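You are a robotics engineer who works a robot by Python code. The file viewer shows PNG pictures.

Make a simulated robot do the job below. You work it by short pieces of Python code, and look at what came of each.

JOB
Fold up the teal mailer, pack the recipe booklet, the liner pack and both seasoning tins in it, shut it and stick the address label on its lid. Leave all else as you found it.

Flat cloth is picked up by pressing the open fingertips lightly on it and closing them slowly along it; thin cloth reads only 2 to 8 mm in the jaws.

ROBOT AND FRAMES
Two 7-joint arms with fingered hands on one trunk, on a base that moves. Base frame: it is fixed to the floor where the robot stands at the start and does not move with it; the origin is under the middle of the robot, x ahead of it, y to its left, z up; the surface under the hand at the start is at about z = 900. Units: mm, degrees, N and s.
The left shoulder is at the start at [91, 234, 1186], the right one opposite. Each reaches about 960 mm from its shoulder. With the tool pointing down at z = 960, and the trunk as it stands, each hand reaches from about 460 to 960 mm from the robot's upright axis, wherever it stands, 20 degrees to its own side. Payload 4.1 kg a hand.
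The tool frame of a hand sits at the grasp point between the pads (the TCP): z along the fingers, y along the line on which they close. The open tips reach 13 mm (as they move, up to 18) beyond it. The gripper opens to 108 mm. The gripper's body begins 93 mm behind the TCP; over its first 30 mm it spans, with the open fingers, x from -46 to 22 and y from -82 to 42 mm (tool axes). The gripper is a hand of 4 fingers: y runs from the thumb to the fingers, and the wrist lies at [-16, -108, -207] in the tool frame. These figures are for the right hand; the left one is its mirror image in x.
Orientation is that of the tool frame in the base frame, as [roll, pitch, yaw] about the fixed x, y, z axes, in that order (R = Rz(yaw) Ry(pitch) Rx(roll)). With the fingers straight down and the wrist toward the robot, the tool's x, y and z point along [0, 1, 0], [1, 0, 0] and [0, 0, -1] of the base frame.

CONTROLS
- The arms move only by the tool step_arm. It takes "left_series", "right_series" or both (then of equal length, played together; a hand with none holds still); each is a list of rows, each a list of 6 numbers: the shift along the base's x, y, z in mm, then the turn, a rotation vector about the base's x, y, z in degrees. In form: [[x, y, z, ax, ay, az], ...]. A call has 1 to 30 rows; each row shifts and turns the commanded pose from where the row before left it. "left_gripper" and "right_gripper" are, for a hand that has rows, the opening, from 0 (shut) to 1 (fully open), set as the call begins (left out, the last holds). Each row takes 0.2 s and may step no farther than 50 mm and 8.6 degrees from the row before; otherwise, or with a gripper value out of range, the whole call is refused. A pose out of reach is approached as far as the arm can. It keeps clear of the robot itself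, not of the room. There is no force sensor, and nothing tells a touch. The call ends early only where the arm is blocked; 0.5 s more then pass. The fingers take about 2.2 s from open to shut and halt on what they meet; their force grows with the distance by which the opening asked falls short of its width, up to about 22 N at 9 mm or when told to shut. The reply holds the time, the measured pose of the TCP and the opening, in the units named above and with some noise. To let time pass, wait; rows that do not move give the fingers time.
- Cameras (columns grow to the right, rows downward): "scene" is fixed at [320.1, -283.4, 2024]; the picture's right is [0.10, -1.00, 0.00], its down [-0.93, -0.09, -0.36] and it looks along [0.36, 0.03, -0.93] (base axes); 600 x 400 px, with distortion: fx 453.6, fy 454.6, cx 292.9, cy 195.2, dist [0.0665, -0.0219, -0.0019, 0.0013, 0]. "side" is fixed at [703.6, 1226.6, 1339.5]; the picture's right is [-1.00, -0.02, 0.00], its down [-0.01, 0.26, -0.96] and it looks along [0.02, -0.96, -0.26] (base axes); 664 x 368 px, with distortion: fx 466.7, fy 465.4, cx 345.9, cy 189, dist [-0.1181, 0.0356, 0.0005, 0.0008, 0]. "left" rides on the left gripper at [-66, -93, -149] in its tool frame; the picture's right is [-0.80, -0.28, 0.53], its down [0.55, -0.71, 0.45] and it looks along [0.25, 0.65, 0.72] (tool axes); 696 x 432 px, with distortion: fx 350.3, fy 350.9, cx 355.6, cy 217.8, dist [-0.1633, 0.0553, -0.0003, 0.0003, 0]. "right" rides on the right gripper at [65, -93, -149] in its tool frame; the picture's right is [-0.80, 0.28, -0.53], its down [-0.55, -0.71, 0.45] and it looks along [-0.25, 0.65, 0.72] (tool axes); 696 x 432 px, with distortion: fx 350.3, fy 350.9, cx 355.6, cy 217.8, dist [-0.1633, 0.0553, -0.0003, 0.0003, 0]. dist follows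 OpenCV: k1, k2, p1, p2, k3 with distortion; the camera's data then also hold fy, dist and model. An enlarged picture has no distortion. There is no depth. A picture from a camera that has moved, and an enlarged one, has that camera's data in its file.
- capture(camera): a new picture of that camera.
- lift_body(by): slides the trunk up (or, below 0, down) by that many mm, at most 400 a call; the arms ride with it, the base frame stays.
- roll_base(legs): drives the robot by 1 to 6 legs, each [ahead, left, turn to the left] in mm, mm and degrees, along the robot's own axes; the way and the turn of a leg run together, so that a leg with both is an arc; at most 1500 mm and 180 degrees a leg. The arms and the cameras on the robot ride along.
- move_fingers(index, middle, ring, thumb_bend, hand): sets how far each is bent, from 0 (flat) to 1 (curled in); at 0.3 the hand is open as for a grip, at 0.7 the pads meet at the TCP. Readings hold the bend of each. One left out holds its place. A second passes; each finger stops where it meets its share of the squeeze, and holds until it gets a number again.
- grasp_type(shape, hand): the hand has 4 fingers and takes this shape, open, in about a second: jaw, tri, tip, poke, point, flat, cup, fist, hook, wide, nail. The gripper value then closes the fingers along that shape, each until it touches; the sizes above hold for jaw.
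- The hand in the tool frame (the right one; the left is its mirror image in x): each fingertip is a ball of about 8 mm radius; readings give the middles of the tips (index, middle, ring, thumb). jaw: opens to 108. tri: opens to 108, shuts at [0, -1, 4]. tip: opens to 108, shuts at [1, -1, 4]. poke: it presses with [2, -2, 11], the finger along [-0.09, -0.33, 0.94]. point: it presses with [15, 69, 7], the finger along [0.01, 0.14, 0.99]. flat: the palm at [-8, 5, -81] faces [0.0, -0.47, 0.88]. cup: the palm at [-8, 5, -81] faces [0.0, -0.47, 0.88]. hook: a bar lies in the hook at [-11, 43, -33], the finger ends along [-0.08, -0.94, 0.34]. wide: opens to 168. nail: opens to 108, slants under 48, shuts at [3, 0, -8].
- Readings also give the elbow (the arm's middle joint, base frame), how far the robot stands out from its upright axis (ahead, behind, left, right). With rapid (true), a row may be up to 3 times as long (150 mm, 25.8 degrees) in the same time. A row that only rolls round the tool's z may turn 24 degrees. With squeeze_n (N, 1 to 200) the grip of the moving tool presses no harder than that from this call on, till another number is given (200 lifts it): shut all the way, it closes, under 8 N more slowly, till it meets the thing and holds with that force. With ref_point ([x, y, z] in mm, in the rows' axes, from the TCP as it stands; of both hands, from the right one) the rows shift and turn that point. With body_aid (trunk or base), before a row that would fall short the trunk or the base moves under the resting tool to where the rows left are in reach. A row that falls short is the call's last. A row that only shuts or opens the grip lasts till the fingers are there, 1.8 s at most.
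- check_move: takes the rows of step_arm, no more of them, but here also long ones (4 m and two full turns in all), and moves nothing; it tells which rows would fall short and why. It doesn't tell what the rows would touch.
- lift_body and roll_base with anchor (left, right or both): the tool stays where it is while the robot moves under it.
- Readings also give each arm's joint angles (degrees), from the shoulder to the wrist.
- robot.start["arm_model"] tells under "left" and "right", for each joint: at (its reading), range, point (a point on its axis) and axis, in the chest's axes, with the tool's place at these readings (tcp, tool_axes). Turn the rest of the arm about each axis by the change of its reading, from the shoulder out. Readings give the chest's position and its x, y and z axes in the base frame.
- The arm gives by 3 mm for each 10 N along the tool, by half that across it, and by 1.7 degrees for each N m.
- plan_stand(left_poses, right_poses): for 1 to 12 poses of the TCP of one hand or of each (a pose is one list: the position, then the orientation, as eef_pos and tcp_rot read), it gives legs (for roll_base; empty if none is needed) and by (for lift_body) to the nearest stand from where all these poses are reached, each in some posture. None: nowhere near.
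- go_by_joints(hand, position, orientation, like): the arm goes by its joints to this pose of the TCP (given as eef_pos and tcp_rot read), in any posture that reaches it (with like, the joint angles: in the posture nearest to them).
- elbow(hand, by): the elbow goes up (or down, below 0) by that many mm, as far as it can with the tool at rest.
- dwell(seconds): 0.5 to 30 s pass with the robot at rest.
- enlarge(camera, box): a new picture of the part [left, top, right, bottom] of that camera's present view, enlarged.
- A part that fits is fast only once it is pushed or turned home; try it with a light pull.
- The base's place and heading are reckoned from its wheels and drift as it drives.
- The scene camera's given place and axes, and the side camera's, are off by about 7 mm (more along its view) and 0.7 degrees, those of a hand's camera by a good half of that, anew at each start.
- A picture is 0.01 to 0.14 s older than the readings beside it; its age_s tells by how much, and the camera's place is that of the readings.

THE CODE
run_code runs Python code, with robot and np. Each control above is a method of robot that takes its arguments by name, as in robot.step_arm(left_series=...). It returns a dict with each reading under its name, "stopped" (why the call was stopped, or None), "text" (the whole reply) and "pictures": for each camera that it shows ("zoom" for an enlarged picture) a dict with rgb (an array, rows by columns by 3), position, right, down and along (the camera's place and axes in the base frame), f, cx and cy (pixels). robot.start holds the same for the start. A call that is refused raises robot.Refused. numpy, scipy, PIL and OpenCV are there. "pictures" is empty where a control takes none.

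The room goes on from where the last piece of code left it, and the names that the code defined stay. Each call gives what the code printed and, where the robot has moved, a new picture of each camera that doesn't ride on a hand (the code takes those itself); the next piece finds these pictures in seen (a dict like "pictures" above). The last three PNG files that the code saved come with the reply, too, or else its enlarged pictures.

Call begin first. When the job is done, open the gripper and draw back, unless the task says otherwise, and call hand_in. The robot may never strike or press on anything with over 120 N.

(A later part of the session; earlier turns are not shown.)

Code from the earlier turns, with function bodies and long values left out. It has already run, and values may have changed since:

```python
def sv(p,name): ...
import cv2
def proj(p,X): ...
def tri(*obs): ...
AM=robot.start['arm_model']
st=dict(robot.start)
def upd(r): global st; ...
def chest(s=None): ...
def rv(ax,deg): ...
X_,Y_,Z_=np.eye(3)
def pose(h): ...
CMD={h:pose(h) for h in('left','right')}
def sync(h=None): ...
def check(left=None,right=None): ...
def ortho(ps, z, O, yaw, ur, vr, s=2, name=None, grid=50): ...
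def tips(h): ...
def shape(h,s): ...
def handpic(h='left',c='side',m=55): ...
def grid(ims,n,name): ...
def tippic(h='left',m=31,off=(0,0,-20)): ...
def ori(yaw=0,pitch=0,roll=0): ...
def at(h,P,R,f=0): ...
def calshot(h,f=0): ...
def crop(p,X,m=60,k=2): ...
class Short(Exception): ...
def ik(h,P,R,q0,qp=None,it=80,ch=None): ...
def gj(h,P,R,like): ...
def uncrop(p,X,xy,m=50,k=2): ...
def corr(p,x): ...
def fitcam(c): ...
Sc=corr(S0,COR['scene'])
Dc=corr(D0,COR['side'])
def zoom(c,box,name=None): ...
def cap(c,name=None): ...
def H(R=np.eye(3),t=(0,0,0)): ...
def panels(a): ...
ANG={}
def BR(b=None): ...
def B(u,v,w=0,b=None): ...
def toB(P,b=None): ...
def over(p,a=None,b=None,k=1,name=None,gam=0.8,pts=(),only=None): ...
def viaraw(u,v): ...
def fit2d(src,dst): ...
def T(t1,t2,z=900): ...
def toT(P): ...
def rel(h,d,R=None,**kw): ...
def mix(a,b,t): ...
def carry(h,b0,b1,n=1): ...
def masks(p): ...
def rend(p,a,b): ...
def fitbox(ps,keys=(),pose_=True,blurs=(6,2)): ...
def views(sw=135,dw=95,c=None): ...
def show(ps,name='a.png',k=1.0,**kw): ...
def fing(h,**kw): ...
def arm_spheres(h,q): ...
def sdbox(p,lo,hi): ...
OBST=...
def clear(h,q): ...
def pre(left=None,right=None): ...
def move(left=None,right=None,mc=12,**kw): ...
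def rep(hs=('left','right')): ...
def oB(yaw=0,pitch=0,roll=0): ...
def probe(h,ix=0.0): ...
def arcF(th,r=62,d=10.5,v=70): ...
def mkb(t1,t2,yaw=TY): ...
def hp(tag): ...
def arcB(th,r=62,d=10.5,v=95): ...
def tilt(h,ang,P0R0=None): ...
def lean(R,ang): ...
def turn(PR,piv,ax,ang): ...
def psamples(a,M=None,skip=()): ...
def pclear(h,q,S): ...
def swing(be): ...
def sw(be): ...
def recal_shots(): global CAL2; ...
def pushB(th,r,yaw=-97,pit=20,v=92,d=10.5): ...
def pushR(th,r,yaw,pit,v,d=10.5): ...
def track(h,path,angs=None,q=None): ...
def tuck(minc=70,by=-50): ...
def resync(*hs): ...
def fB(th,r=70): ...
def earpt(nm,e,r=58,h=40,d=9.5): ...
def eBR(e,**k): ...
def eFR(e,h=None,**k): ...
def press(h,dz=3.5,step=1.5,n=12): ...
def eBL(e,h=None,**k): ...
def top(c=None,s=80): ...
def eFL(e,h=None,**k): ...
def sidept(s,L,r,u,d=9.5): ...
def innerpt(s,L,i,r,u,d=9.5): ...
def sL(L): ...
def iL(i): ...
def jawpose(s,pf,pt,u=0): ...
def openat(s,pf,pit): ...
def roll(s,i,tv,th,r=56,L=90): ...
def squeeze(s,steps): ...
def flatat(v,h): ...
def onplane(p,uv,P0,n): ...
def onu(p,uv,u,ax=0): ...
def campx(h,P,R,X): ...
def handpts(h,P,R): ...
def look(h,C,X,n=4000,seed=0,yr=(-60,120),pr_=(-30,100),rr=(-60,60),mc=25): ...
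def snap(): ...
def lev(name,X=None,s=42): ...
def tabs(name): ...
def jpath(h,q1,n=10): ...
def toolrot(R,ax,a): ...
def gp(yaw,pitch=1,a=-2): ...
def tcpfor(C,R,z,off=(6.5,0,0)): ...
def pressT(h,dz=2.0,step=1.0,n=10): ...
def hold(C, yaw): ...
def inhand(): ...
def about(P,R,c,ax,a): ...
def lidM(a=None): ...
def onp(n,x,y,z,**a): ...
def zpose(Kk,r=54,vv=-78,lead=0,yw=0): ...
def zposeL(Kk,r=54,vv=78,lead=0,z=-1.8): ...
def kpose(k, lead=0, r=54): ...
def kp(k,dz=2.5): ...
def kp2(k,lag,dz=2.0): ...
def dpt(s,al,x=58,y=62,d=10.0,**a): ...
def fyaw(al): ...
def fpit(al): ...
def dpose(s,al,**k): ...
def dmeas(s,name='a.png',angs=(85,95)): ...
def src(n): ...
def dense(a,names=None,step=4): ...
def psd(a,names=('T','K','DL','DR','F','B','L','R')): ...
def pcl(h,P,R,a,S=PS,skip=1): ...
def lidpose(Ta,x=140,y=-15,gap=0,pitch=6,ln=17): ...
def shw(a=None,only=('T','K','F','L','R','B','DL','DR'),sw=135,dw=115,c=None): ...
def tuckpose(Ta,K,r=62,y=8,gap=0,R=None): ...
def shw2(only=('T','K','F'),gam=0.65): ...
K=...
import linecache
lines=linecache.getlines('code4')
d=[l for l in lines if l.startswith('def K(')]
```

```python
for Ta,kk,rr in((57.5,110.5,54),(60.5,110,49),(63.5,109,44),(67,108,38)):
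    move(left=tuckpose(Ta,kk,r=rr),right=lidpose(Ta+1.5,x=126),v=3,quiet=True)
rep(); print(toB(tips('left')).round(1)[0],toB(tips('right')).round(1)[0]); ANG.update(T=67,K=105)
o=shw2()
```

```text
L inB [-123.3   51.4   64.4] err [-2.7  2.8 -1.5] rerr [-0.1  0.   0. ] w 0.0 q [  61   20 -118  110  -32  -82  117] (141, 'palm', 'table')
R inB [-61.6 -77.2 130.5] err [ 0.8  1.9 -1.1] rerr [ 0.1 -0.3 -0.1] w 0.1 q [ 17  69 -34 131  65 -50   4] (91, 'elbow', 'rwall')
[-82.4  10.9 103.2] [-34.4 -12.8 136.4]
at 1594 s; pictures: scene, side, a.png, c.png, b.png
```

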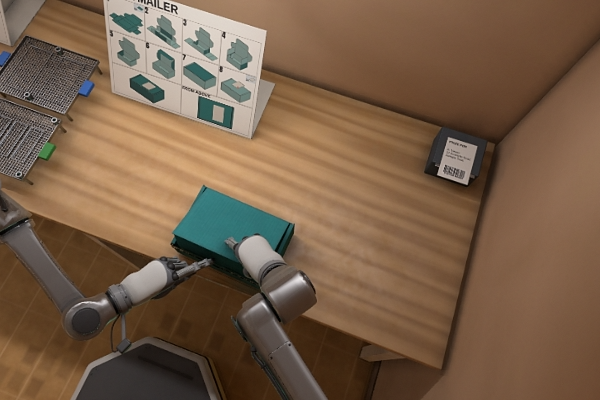

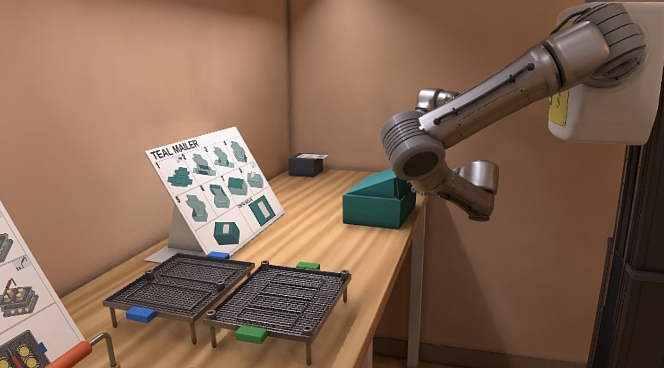

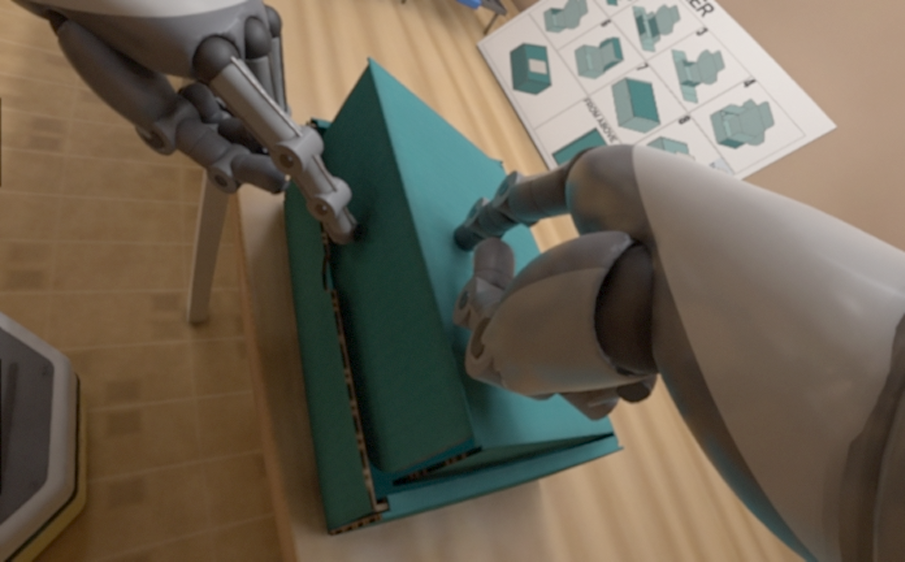

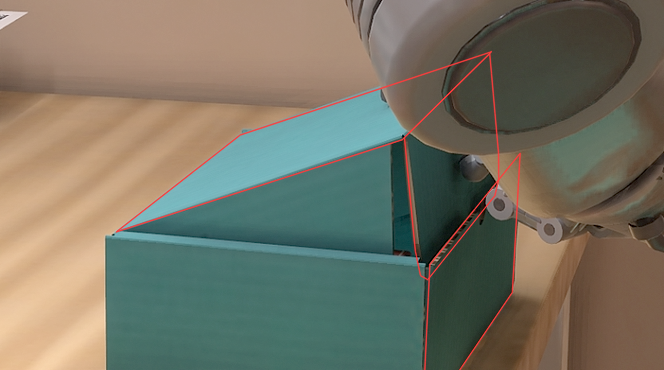

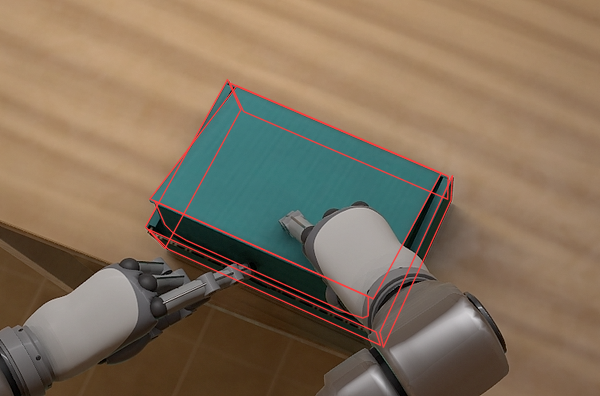

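```python
rel('left',BR()@np.array([-18,0,2.]),v=3,quiet=True)
rel('left',BR()@np.array([-30,20,10.]),quiet=True)
for Ta in(72,76,80,84): move(right=lidpose(Ta,x=130),v=3,quiet=True)
rep(); print(toB(tips('left')).round(1)[0],toB(tips('right')).round(1)[0],st['right_fingertips'][0]); ANG.update(T=82.5,K=96)
o=shw2()
```

```text
L inB [-170.7   69.9   78.3] err [-2.6  1.3  0.4] rerr [-0.1  0.1  0.1] w 0.0 q [  59   20 -120  118  -35  -89  114] (156, 'elbow', 'racks')
R inB [-75.6 -77.   99.2] err [0.8 2.1 1.1] rerr [0.1 0.1 0.1] w 103.6 q [ 11  67 -35 131  57 -46   3] (95, 'elbow', 'rwall')
[-129.7   29.4  117. ] [-49.2 -13.1 106.5] [15.1, 67.8, -0.8]
at 1601 s; pictures: scene, side, a.png, c.png, b.png
```

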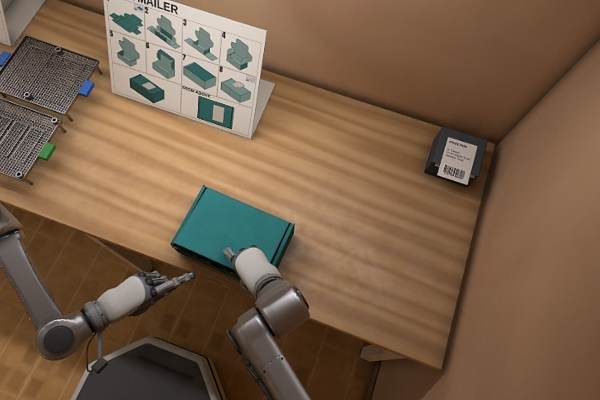

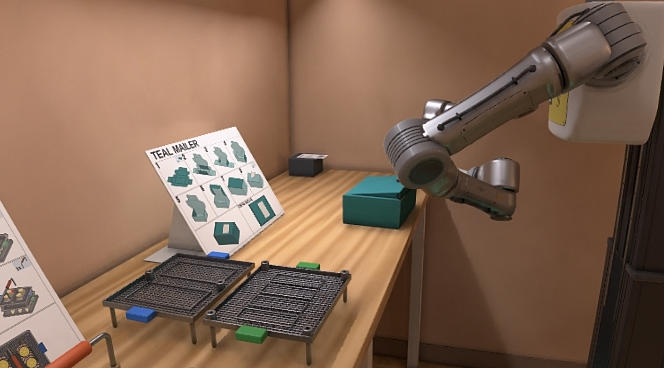

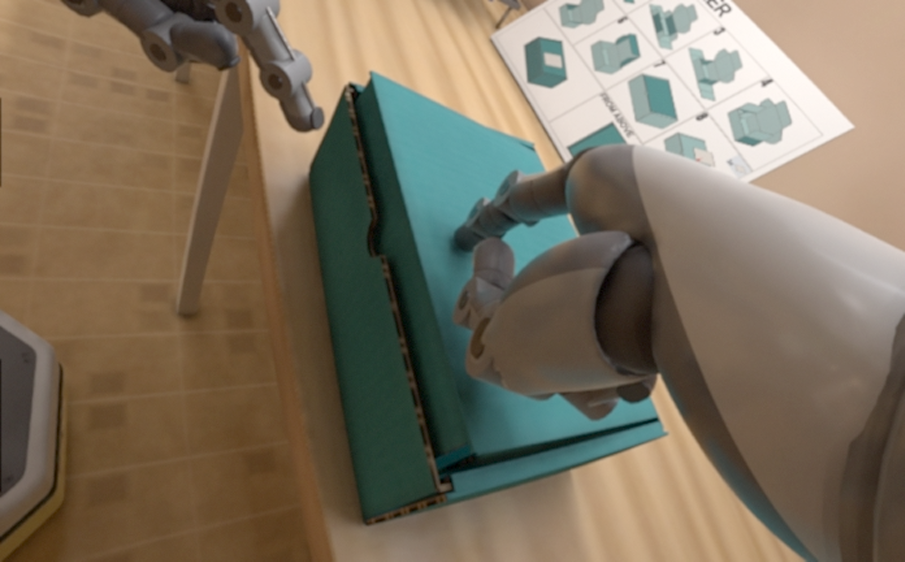

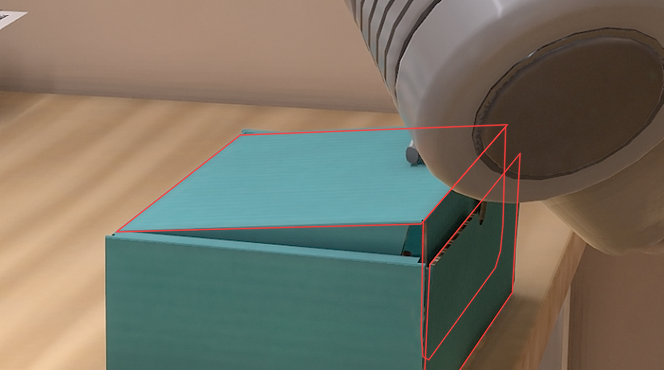

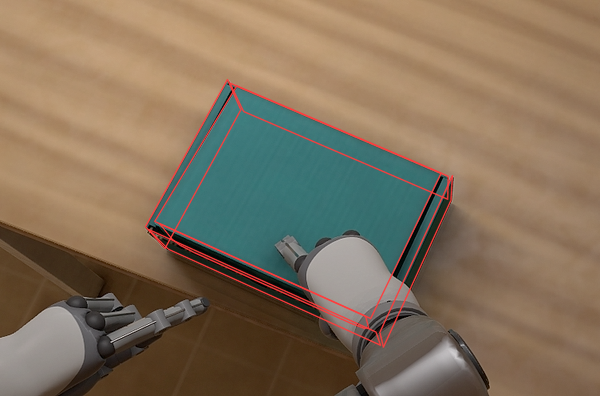

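```python
for Ta in(87,89,90.5,91.5,92.5):
    move(right=lidpose(Ta,x=135),v=2,quiet=True,tol=14)
    e=pose('right')[0]-CMD['right'][0]; print(Ta,e.round(1),toB(tips('right')).round(1)[0],st['right_fingertips'][0])
    if e[2]>3: break
ANG.update(T=89,K=91)
o=shw2()
```

```text
87 [1.3 2.6 0.5] [-53.8 -12.3  98.6] [14.4, 68.6, -0.1]
89 [ 1.8  0.4 -0.6] [-54.1 -15.1  92.8] [14.6, 67.3, 0.0]
90.5 [ 1.   0.5 -0.9] [-55.2 -15.2  88.9] [14.6, 67.3, 0.0]
91.5 [ 0.9  1.5 -1. ] [-55.5 -14.4  86.1] [14.6, 67.3, 0.0]
92.5 [ 1.8  2.2 -0.1] [-55.1 -13.1  84.6] [14.9, 67.4, 0.6]
at 1607 s; pictures: scene, side, a.png, c.png, b.png
```

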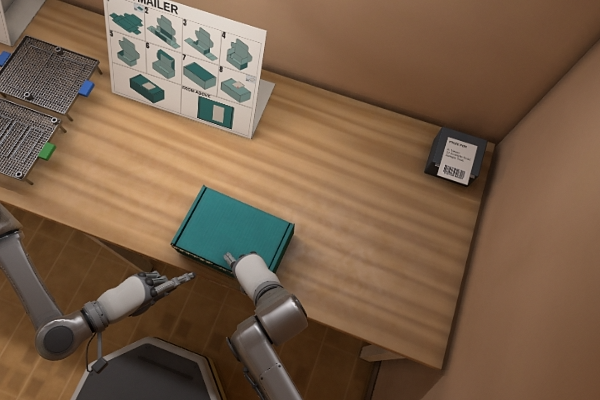

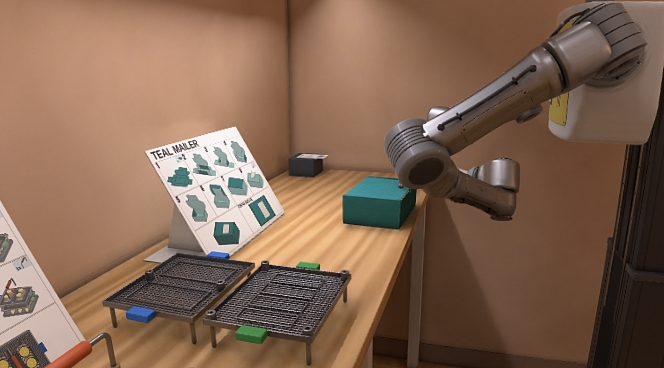

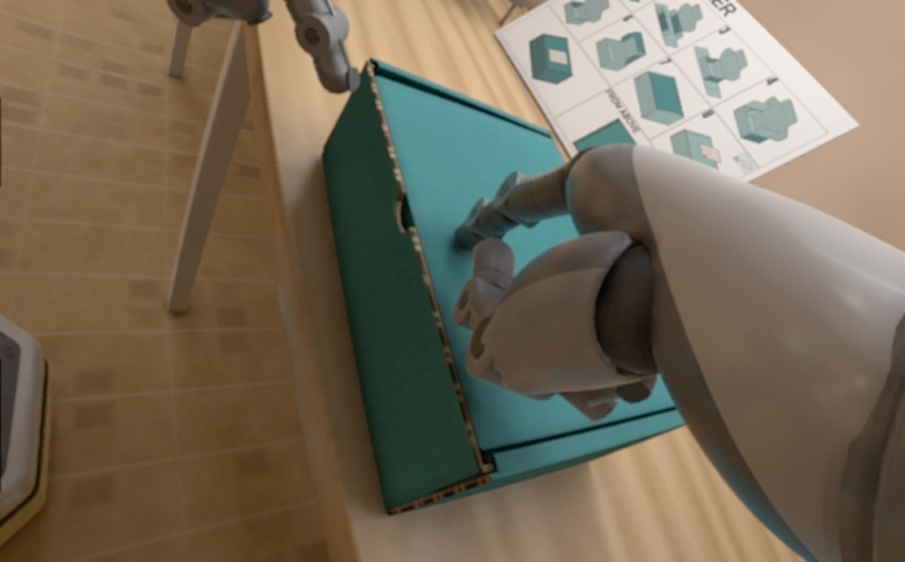

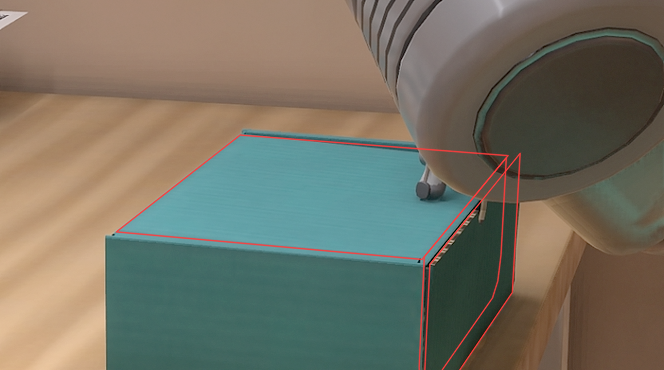

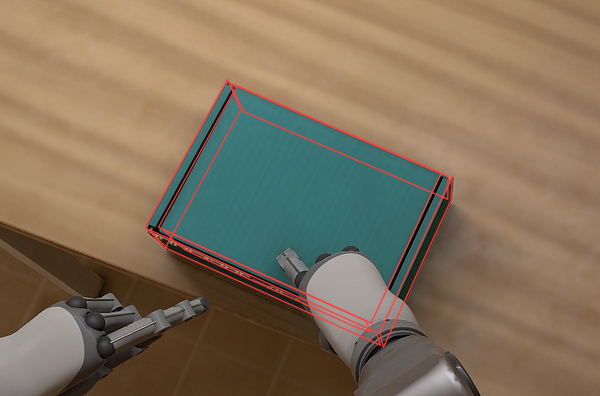

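```python
for i in range(4):
    rel('right',[0,0,-1],quiet=True,tol=14)
    e=pose('right')[0]-CMD['right'][0]; print(e.round(1),toB(tips('right')).round(1)[0],st['right_fingertips'][0])
    if e[2]>1.2: break
upd(robot.dwell(seconds=1.5))
rel('right',[0,0,25],v=2,quiet=True)
rel('right',BR()@np.array([0,-60,40.]),quiet=True)
upd(robot.dwell(seconds=2))
o=shw2()
```

```text
[1.  1.2 0.3] [-55.4 -14.3  86.5] [14.8, 67.7, -1.8]
[1.6 0.7 1.8] [-54.  -14.   85.7] [14.6, 68.5, 0.0]
at 1616 s; pictures: scene, side, a.png, c.png, b.png
```

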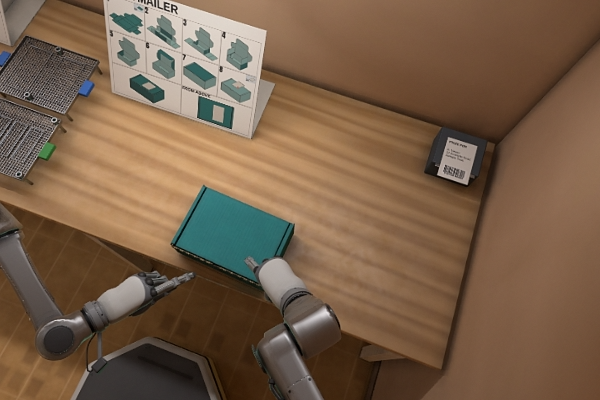

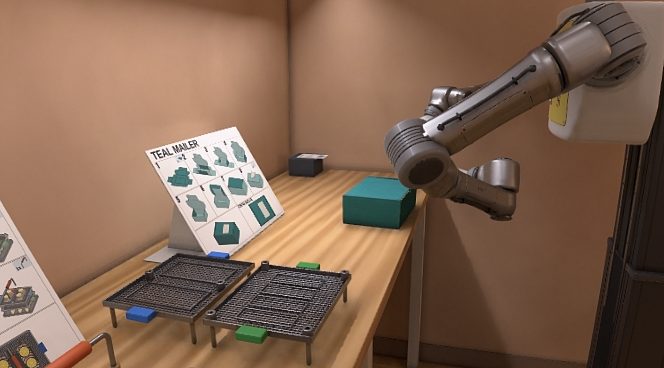

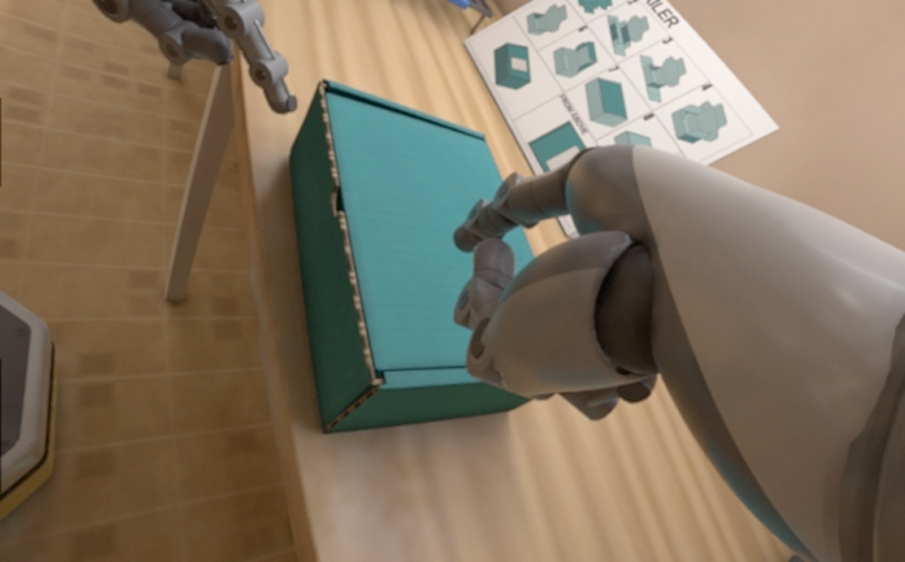

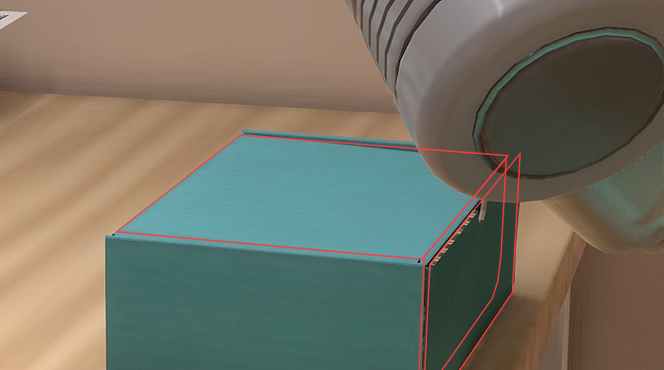

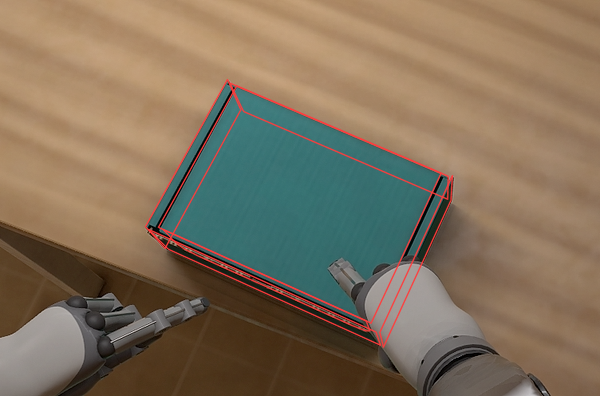

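```python
ANG.update(T=90.5,K=89)
zs=zoom('scene',[405,112,510,197],'a.png'); zd=zoom('side',[275,143,345,183],'b.png'); zc=zoom('scene',[165,55,275,140],'c.png')
```

```text
at 1616 s; pictures: a.png, b.png, c.png
```

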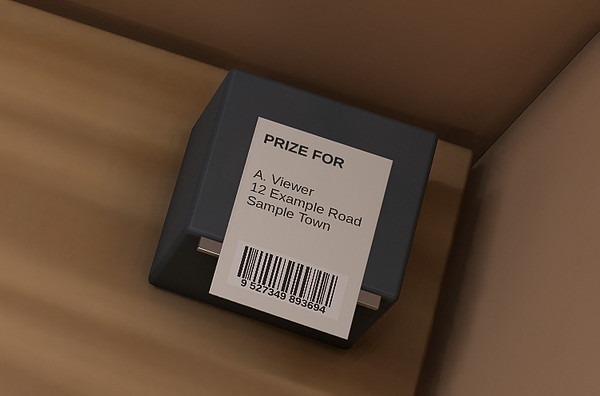

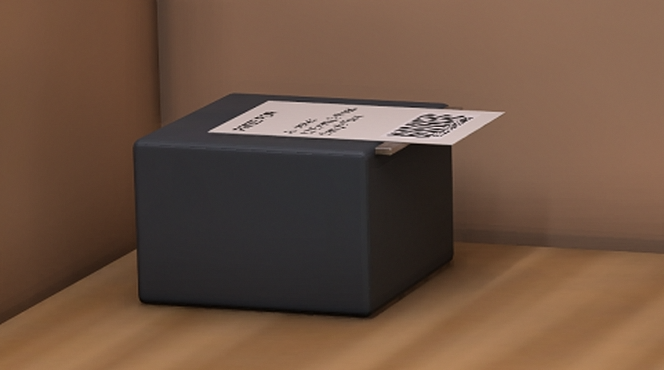

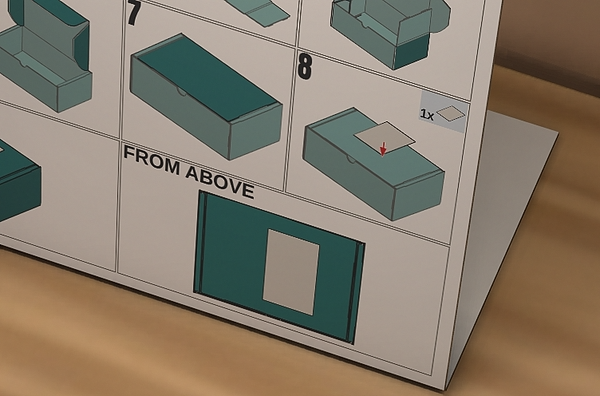

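```python
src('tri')
LS=[(259,117),(393,158),(348,339),(209,293)]; LD=[(207,132),(268,100),(506,111),(452,145)]
def tr(*o):
    r=tri(*o); return r
for a_,b_ in zip(LS,LD): r=tr((zs,a_),(zd,b_)); print('label',r if not isinstance(r,tuple) else (toT(r[0]).round(1),r[1]), toT(r).round(1) if not isinstance(r,tuple) else '')
for a_,b_ in zip([(233,69),(437,133),(398,298),(189,231)],[(136,143),(230,93),(450,103),(370,154)]): r=tr((zs,a_),(zd,b_)); print('disp',toT(r[0] if isinstance(r,tuple) else r).round(1))
r=tr((zs,(197,248)),(zd,(377,151))); print('bar',toT(r[0] if isinstance(r,tuple) else r).round(1))
Hm=cv2.getPerspectiveTransform(np.float32([(199,190),(365,243),(355,344),(193,292)]),np.float32([(83,124),(83,-124),(-83,-124),(-83,124)]))
lc=cv2.perspectiveTransform(np.float32([[(267,229),(320,244),(313,315),(262,299)]]),Hm)[0]; print(lc.round(1),lc.mean(0))
```

```text
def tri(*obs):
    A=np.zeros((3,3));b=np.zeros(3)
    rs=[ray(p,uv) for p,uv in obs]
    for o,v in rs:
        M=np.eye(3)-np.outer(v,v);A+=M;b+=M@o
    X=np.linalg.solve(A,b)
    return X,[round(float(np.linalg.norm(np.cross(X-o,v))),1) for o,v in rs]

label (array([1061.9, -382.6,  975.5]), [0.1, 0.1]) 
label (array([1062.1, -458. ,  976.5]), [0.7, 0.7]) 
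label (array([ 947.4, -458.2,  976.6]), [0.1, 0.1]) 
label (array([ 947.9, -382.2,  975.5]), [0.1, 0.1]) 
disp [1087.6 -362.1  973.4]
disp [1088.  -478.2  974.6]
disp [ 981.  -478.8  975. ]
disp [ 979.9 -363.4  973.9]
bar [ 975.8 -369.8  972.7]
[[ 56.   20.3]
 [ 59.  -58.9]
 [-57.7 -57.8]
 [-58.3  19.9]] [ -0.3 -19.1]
at 1616 s; pictures: none, as the robot has not moved
```

```python
def chat(t1,t2,hd,z): return (T(t1,t2,z),rv(Z_,hd))
OBST['box']=((540,-95,900),(712,165,988))
def fam(h,P,R,ch,n=14,seed=0):
    rg=np.random.default_rng(seed); out=[]
    q0=np.array([60,20,-120,110,-35,-85,115.]) if h=='left' else np.array([40,40,-20,100,60,-60,-40.])
    for i in range(n):
        qq=q0+rg.normal(0,35,7); q,e,pts=ik(h,P,R,qq,it=40,ch=ch)
        if e>1: continue
        rng=np.array(AM[h]['range']); mg=min((q-rng[:,0]).min(),(rng[:,1]-q).min())
        out.append((q,mg,pts))
    return out
def clear_ch(h,q,ch):
    global chest
    c0=chest; chest=lambda: ch
    try: return clear(h,q)
    finally: chest=c0
Plab=T(962,-420,976)
for h,stands in(('right',[(200,60,-14,1300),(230,0,-14,1300),(230,0,-14,1220),(230,80,-30,1300),(260,-40,-14,1350)]),('left',[(230,0,-44,1300),(250,-80,-34,1300)])):
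  for yaw in(-14,-24):
    R=ori(yaw,58)
    for s_ in stands:
        ch=chat(*s_); F=fam(h,Plab,R,ch); res=sorted([(clear_ch(h,q,ch),round(mg),np.round(q).astype(int).tolist(),toT(pts[3]).round().tolist()) for q,mg,pts in F],key=lambda r:-min(r[0][0],r[1]*2))
        print(h,yaw,s_,len(F),res[:1])
```

```text
right -14 (200, 60, -14, 1300) 14 [((31, 'fore', 'table'), 49, [15, 26, 6, 85, 50, -8, -25], [399.0, -345.0, 980.0])]
right -14 (230, 0, -14, 1300) 14 [((13, 'elbow', 'table'), 22, [20, -1, 35, 98, 53, -35, -57], [452.0, -240.0, 948.0])]
right -14 (230, 0, -14, 1220) 14 [((-22, 'elbow', 'box'), 9, [45, -14, 67, 106, 39, -63, -68], [562.0, -141.0, 953.0])]
right -14 (230, 80, -30, 1300) 14 [((37, 'wrist', 'rwall'), 48, [28, 25, -17, 74, 46, 0, -15], [396.0, -357.0, 1008.0])]
right -14 (260, -40, -14, 1350) 14 [((37, 'wrist', 'rwall'), 20, [11, -3, 27, 99, 58, -27, -60], [428.0, -272.0, 980.0])]
right -24 (200, 60, -14, 1300) 14 [((19, 'elbow', 'table'), 23, [27, 0, 41, 89, 47, -29, -58], [464.0, -181.0, 969.0])]
right -24 (230, 0, -14, 1300) 14 [((11, 'elbow', 'table'), 14, [22, -9, 37, 99, 39, -28, -53], [460.0, -189.0, 955.0])]
right -24 (230, 0, -14, 1220) 14 [((-37, 'elbow', 'rwall'), 0, [13, 43, -3, 104, 164, 29, -123], [407.0, -494.0, 955.0])]
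right -24 (230, 80, -30, 1300) 14 [((40, 'elbow', 'table'), 18, [31, -5, 27, 80, 51, -25, -61], [453.0, -194.0, 986.0])]
right -24 (260, -40, -14, 1350) 13 [((33, 'fore', 'table'), 17, [10, -6, 20, 97, 31, -13, -39], [423.0, -247.0, 980.0])]
left -14 (230, 0, -44, 1300) 13 [((-3, 'housing', 'table'), 0, [78, -9, -147, 31, 40, -79, 139], [629.0, -129.0, 1170.0])]
left -14 (250, -80, -34, 1300) 14 [((1, 'housing', 'table'), 13, [82, -6, -134, 51, 24, -90, 142], [679.0, -139.0, 1202.0])]
left -24 (230, 0, -44, 1300) 14 [((3, 'housing', 'table'), 10, [80, 1, -137, 48, 20, -81, 144], [680.0, -101.0, 1203.0])]
left -24 (250, -80, -34, 1300) 14 [((7, 'housing', 'table'), 11, [85, 0, -136, 61, 15, -86, 148], [706.0, -119.0, 1227.0])]
at 1616 s; pictures: none, as the robot has not moved
```

```python
def pu(yaw,dip=0):  # palm up: tool z horizontal along yaw (dipped by dip), tool y down
    z=np.array([1.,0,0]); y=np.array([0,0,-1.]); R=np.c_[np.cross(y,z),y,z]
    return rv(Z_,yaw)@rv(Y_,dip)@R
def fam(h,P,R,ch,n=30,seed=0):
    rg=np.random.default_rng(seed); out=[]; rng=np.array(AM[h]['range'])
    for i in range(n):
        qq=np.r_[np.array([40,40,-20,90])+rg.normal(0,25,4),rg.uniform(-150,150),rg.uniform(-80,80),rg.uniform(-160,160)]
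        q,e,pts=ik(h,P,R,qq,it=40,ch=ch)
        if e>1: continue
        out.append((q,min((q-rng[:,0]).min(),(rng[:,1]-q).min()),pts))
    return out
for yaw in(-34,):
    R=pu(yaw)
    for s_ in [(160,130,-14,1378),(200,100,-14,1378),(200,100,-14,1300),(200,130,-30,1378)]:
        ch=chat(*s_); F=fam('right',Plab,R,ch); res=sorted([(clear_ch('right',q,ch),round(mg),np.round(q).astype(int).tolist(),toT(pts[3]).round().tolist()) for q,mg,pts in F],key=lambda r:-min(r[0][0],r[1]*2))
        print(yaw,s_,len(F)); [print('   ',r) for r in res[:6]]
```

```text
-34 (160, 130, -14, 1378) 19
    ((41, 'palm', 'table'), 39, [28, 35, -22, 61, 6, -38, -133], [438.0, -300.0, 1117.0])
    ((41, 'palm', 'table'), 59, [49, 56, -88, 61, 4, -27, -70], [483.0, -374.0, 1254.0])
    ((41, 'palm', 'table'), 32, [28, 31, -14, 60, 5, -39, -140], [439.0, -282.0, 1106.0])
    ((41, 'palm', 'table'), 59, [32, 44, -42, 61, 8, -34, -113], [442.0, -342.0, 1157.0])
    ((41, 'palm', 'table'), 60, [36, 49, -55, 62, 8, -32, -101], [451.0, -359.0, 1186.0])
    ((41, 'palm', 'table'), 23, [56, 0, 80, 56, -19, -38, 140], [560.0, -89.0, 1172.0])
-34 (200, 100, -14, 1378) 19
    ((41, 'palm', 'table'), 40, [21, 33, -17, 74, 1, -44, -132], [435.0, -328.0, 1088.0])
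    ((41, 'palm', 'table'), 32, [21, 28, -10, 73, 0, -45, -140], [437.0, -302.0, 1074.0])
    ((41, 'palm', 'table'), 63, [25, 46, -40, 74, 3, -42, -109], [444.0, -388.0, 1143.0])
    ((41, 'palm', 'table'), 69, [31, 54, -56, 75, 3, -39, -93], [461.0, -413.0, 1188.0])
    ((41, 'palm', 'table'), 25, [21, 24, -4, 73, -1, -46, -147], [440.0, -279.0, 1064.0])
    ((41, 'palm', 'table'), 55, [23, 42, -32, 74, 3, -43, -117], [439.0, -369.0, 1122.0])
-34 (200, 100, -14, 1300) 19
    ((41, 'palm', 'table'), 39, [22, 39, -18, 85, 7, -55, -133], [439.0, -358.0, 1034.0])
    ((41, 'palm', 'table'), 21, [23, 26, -2, 84, 3, -58, -151], [449.0, -292.0, 997.0])
    ((41, 'palm', 'table'), 57, [26, 51, -36, 86, 10, -51, -115], [443.0, -412.0, 1092.0])
    ((41, 'palm', 'table'), 27, [22, 30, -7, 84, 4, -57, -145], [444.0, -316.0, 1008.0])
    ((41, 'palm', 'table'), 57, [26, 51, -35, 86, 10, -51, -115], [443.0, -411.0, 1091.0])
    ((27, 'elbow', 'rwall'), 58, [30, 57, -46, 86, 11, -49, -106], [450.0, -430.0, 1124.0])
-34 (200, 130, -30, 1378) 21
    ((41, 'palm', 'table'), 35, [40, 21, -30, 53, 5, -36, -137], [441.0, -281.0, 1122.0])
    ((41, 'palm', 'table'), 43, [63, 39, -104, 54, 6, -24, -66], [484.0, -361.0, 1258.0])
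    ((41, 'palm', 'table'), 51, [43, 28, -49, 54, 8, -34, -121], [441.0, -318.0, 1149.0])
    ((41, 'palm', 'table'), 53, [48, 34, -65, 55, 9, -31, -105], [448.0, -343.0, 1179.0])
    ((41, 'palm', 'table'), 50, [43, 28, -48, 54, 8, -34, -122], [441.0, -317.0, 1147.0])
    ((41, 'palm', 'table'), 24, [73, 35, -106, 44, -140, 18, 85], [524.0, -334.0, 1307.0])
at 1616 s; pictures: none, as the robot has not moved
```

```python
print(toT(pose('left')[0]),toT(pose('right')[0]))
l1=(CMD['left'][0]+np.array([0,0,70.]),CMD['left'][1]); l2=(T(450,330,1130),ori(-45,30))
track('left',[l1,l2])
RP=pu(-34); Ppre=T(962-127-90,-420+115+33,1060)
q1,e,pts=ik('right',Ppre,RP,[22,44,-38,85,3,-45,-112]); print(q1.round(),e,toT(pts[3]).round())
jpath('right',q1)
```

```text
[460.9 116.2 981.1] [ 536.9  -95.7 1043.7]
0 [  64   22 -116  128  -29  -93  109] 0.0 (160, 'palm', 'box') (167, 'palm', 'L')
1 [  72   65 -131  144  -43  -77  113] 75.6 (242, 'housing', 'racks') (282, 'palm', 'L')
[  16.   55.  -33.  104.    5.  -59. -110.] 4.38217761881827e-13 [ 244. -317. 1162.]
0.0 [ -86. -137.  142.] 71 (64, 'elbow', 'rwall') (136, 'palm', 'R')
0.1 [ -55. -161.  133.] 54 (68, 'elbow', 'rwall') (124, 'palm', 'R')
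0.2 [ -24. -185.  127.] 35 (73, 'elbow', 'rwall') (113, 'palm', 'R')
0.3 [   4. -208.  125.] 29 (79, 'elbow', 'rwall') (103, 'palm', 'R')
0.4 [  31. -230.  125.] 47 (85, 'elbow', 'rwall') (97, 'palm', 'Rs')
0.5 [  55. -250.  128.] 73 (89, 'palm', 'box') (97, 'palm', 'R')
0.6 [  77. -267.  133.] 87 (93, 'palm', 'box') (101, 'palm', 'R')
0.7 [  95. -280.  138.] 88 (97, 'palm', 'box') (104, 'palm', 'R')
0.8 [ 112. -290.  145.] 89 (99, 'palm', 'box') (106, 'palm', 'R')
0.9 [ 126. -297.  151.] 99 (104, 'housing', 'box') (110, 'housing', 'R')
1.0 [ 138. -300.  157.] 114 (88, 'housing', 'box') (95, 'housing', 'R')
at 1616 s; pictures: none, as the robot has not moved
```

```python
move(left=l1,quiet=True)
l2=(T(500,270,1110),ori(-50,35)); track('left',[l2])
rel('right',BR()@np.array([30,-30,50.]))
Ppre=T(745,-272,1085); q1,e,pts=ik('right',Ppre,RP,q1); print(q1.round())
jpath('right',q1,5)
gj('right',Ppre,RP,q1)
```

```text
0 [  72   55 -123  141  -41  -72  116] 0.0 (235, 'housing', 'racks') (243, 'palm', 'L')
R inB [ -51.1 -168.1  188.8] err [ 1.5  0.7 -1.9] rerr [-0.1  0.   0.1] w 0.0 q [ 12  87 -25 129  86 -38 -11] (59, 'elbow', 'rwall')
[  16.   57.  -32.  107.    8.  -62. -110.]
0.0 [ -56. -167.  192.] 116 (59, 'elbow', 'rwall') (189, 'palm', 'R')
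0.2 [  -3. -212.  170.] 80 (65, 'elbow', 'rwall') (162, 'palm', 'R')
0.4 [  46. -252.  161.] 82 (76, 'elbow', 'rwall') (141, 'palm', 'R')
0.6 [  86. -282.  163.] 119 (91, 'elbow', 'rwall') (135, 'palm', 'R')
0.8 [ 117. -299.  171.] 113 (110, 'elbow', 'rwall') (130, 'palm', 'R')
1.0 [ 138. -300.  182.] 121 (111, 'housing', 'box') (117, 'housing', 'R')
R inB [ 137.1 -300.1  181.5] err [-0.8 -0.  -0.5] rerr [ 0.1  0.2 -0.2] w 0.0 q [  17   59  -34  108    8  -62 -107] (114, 'housing', 'box')
at 1620 s; pictures: scene, side
```

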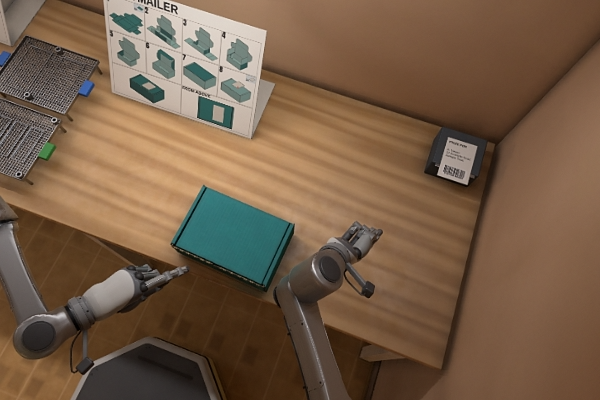

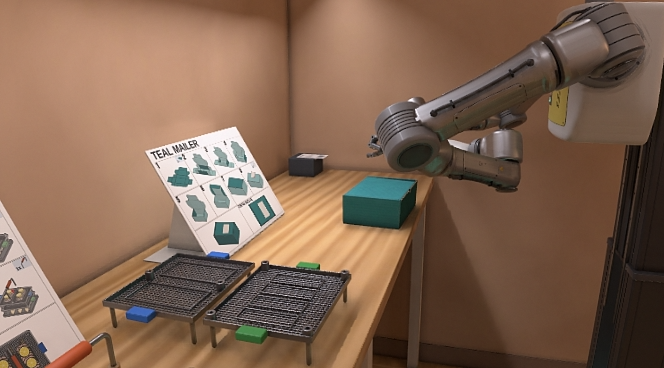

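```python
move(left=l2)
shape('right','tri'); upd(robot.dwell(seconds=2)); print(st['right_fingertips'],st['right_bend'],st['right_grip_width'])
def grip(h,g,n=6,**kw):
    r=upd(robot.step_arm(**{h+'_series':[[0]*6]*n,h+'_gripper':g},**kw)); print(g,st[h+'_fingertips'],st[h+'_bend'],st[h+'_grip_width'])
grip('right',0.0,12,squeeze_n=10); p0=cap('right'); sv(p0,'a.png')
grip('right',0.25,8); p1=cap('right'); sv(p1,'b.png')
c=proj(Dc,pose('right')[0])[0]; zoom('side',[c[0]-45,c[1]-28,c[0]+55,c[1]+28],'c.png')
print(toT(st['right_elbow']),toT(st['left_elbow']))
```

```text
L inB [-144.7  228.4  206.7] err [-4.6  3.5 -0.3] rerr [ 0.   0.1 -0. ] w 0.0 q [  70   55 -123  142  -42  -74  115] (240, 'fore', 'racks')
[[9.4, 58.9, 4.4], [-9.3, 61.6, 4.0], [-27.4, -7.7, -60.3], [-7.5, -60.2, 2.2]] [0.31, 0.3, 0.95, 0.32] 105.1
0.0 [[9.7, 3.8, 4.1], [-10.0, 1.2, 2.6], [-27.0, -4.0, -70.9], [1.8, -5.2, 1.7]] [0.7, 0.72, 1.0, 0.71] 0.1
0.25 [[9.8, 20.4, 4.1], [-10.6, 20.7, 4.4], [-26.8, -6.0, -60.0], [-1.0, -22.2, 2.6]] [0.6, 0.6, 0.95, 0.6] 27.8
[ 245.4 -329.7 1188.9] [ 444.1  699.2 1338.4]
at 1634 s; pictures: scene, side, a.png, b.png, c.png
```

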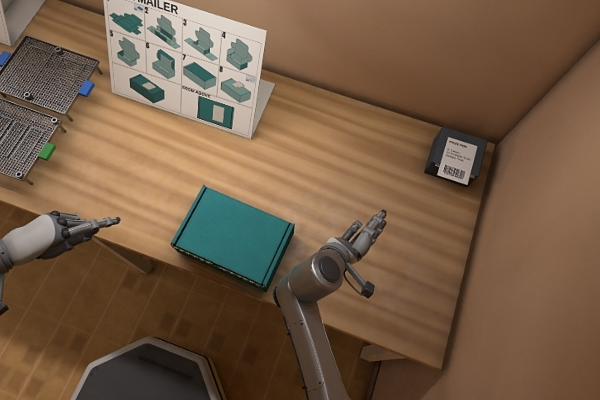

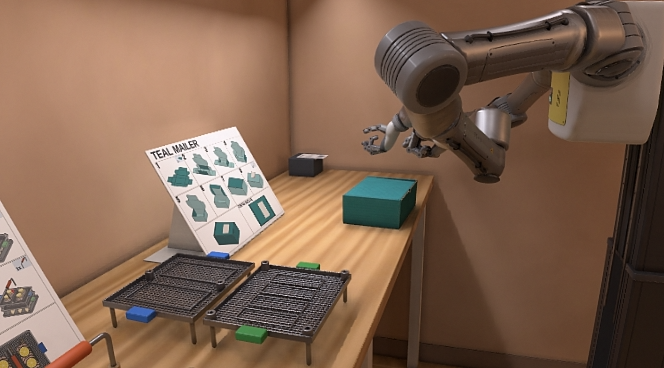

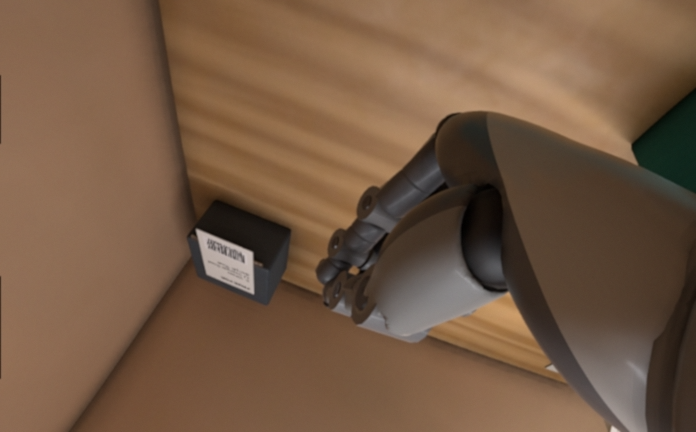

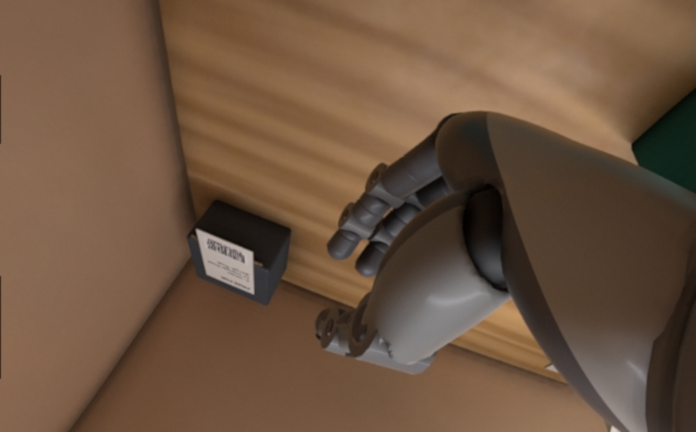

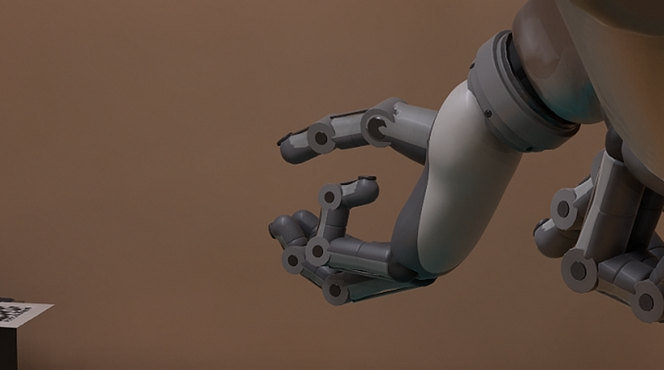

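```python
RP=pu(-25)
move(right=(T(735,-300,1075),RP)); print(toT(st['right_elbow']))
if toT(st['right_elbow'])[1]<-335:
    upd(robot.elbow(hand='right',by=-30)); print(toT(st['right_elbow'])); 
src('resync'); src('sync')
```

```text
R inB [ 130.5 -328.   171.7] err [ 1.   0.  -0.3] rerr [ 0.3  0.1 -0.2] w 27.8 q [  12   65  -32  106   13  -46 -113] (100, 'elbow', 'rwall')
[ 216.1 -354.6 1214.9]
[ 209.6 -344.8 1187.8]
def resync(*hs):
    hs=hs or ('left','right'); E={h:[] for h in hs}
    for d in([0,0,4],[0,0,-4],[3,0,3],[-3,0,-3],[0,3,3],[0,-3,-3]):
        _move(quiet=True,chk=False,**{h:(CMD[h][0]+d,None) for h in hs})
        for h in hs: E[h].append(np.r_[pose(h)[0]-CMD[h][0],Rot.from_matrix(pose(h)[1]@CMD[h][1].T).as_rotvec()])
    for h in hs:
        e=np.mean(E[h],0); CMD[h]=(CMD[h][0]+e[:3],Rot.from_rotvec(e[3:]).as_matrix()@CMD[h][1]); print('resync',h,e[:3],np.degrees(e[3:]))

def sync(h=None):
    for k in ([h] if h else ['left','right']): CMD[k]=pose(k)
at 1635 s; pictures: scene, side
```

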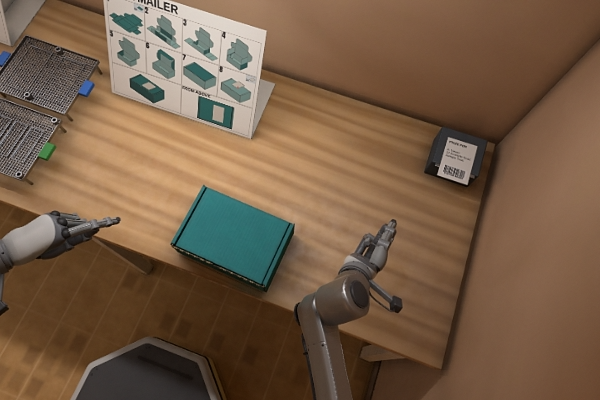

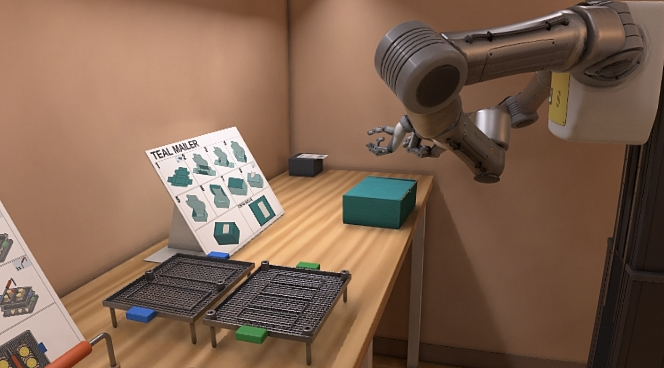

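```python
r=upd(robot.roll_base(legs=[[140,-65,0]])); print(r['stopped'],st['robot x, y, heading'],toT([*st['robot x, y, heading'][:2],0]))
upd(robot.dwell(seconds=1)); sync(); rep(); print(toT(pose('right')[0]),toT(st['right_elbow']))
def tipview(h='right',c=None,hw=36,extra=()):
    c=pose(h)[0] if c is None else c
    u=proj(Sc,c)[0]; v=proj(Dc,c)[0]
    s=zoom('scene',[u[0]-hw*1.2,u[1]-hw*.8,u[0]+hw*1.2,u[1]+hw*.8]); d=zoom('side',[v[0]-hw*1.08,v[1]-hw*.6,v[0]+hw*1.08,v[1]+hw*.6])
    pts=list(tips(h))+list(extra)
    over(s,name='a.png',only=[],pts=pts,gam=0.6); over(d,name='b.png',only=[],pts=pts,gam=0.6); return s,d
LC=[T(1062,-382.5,976),T(1062,-458,976),T(947.6,-458,976),T(947.6,-382.5,976)]
s,d=tipview(extra=LC)
```

```text
None [227.6, 104.3, -13.5] [195.6 156.3   0. ]
L inB [ -2.4 172.5 206.4] err [0. 0. 0.] rerr [0. 0. 0.] w 0.0 q [  71   55 -123  142  -42  -74  115] (198, 'palm', 'box')
R inB [ 273.  -382.5  171.3] err [0. 0. 0.] rerr [0. 0. 0.] w 27.9 q [   9   61  -26  106   14  -49 -120] (48, 'elbow', 'rwall')
[ 874.9 -362.7 1074.3] [ 350.9 -410.  1189.4]
at 1638 s; pictures: scene, side, a.png, b.png
```

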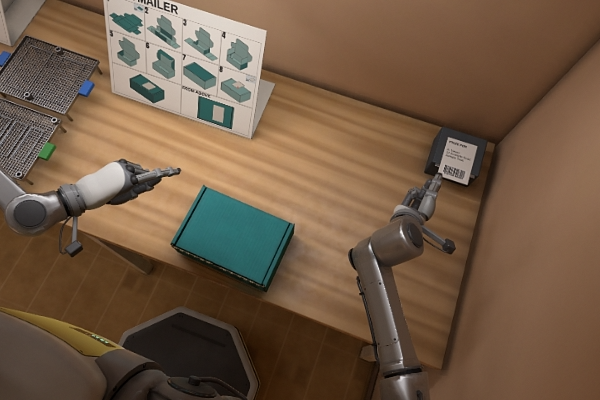

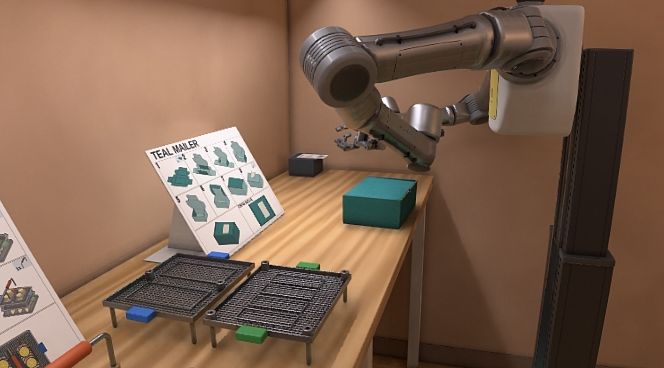

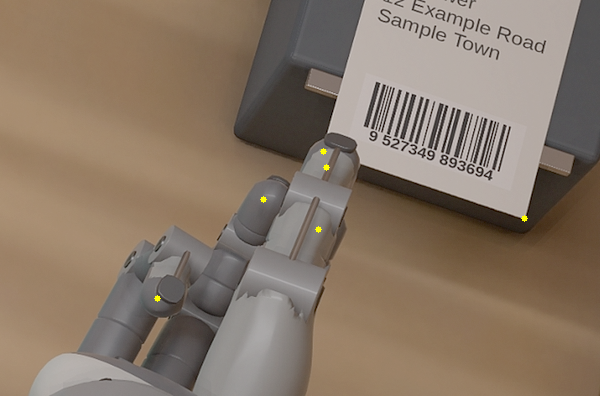

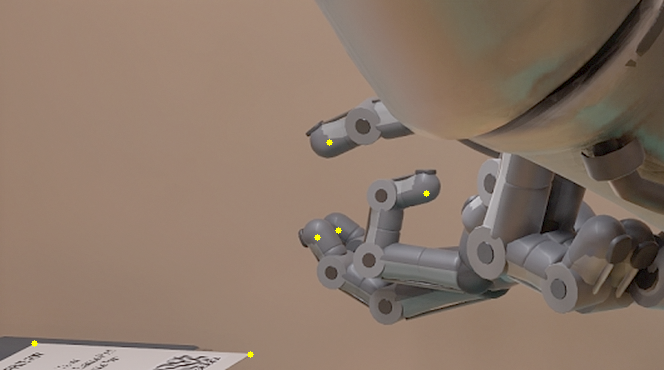

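```python
OFF=np.array([1,-2,1.5])
def TL(t1,t2,z): return T(t1-OFF[0],t2-OFF[1],z-OFF[2])
g1=(TL(890,-405,1000),RP); g2=(TL(915,-413,975.5),RP); g3=(TL(956,-420,975.5),RP)
track('right',[g1,g2,g3])
grip('right',0.2,4)
move(right=g1,quiet=True); move(right=g2,v=8); print(toT(pose('right')[0]),toT(st['right_elbow']),toT(tips('right')[0]),toT(tips('right')[3]))
s,d=tipview(extra=LC); pr=cap('right'); over(pr,name='c.png',only=[],pts=LC,gam=0.6)
```

```text
0 [  10   55  -28   90   12  -36 -123] 0.0 (63, 'palm', 'table') (175, 'housing', 'R')
1 [  15   52  -30   81   12  -32 -125] 0.0 (39, 'palm', 'table') (173, 'housing', 'R')
2 [  22   50  -34   72   17  -29 -129] 0.0 (39, 'palm', 'table') (179, 'housing', 'R')
0.2 [[8.6, 18.9, 3.8], [-10.0, 18.9, 4.5], [-26.8, -6.0, -60.0], [-0.5, -19.2, 3.2]] [0.62, 0.62, 0.95, 0.62] 21.1
R inB [ 315.  -431.3   70.7] err [-0.8 -2.8 -0.3] rerr [ 0.1  0.  -0.1] w 21.1 q [  14   52  -30   82   12  -31 -125] (42, 'palm', 'table')
[ 913.9 -413.9  973.7] [ 379.  -371.8 1149.4] [ 915.9 -423.   954.8] [ 917.1 -414.1  992.9]
at 1643 s; pictures: scene, side, a.png, b.png, c.png
```

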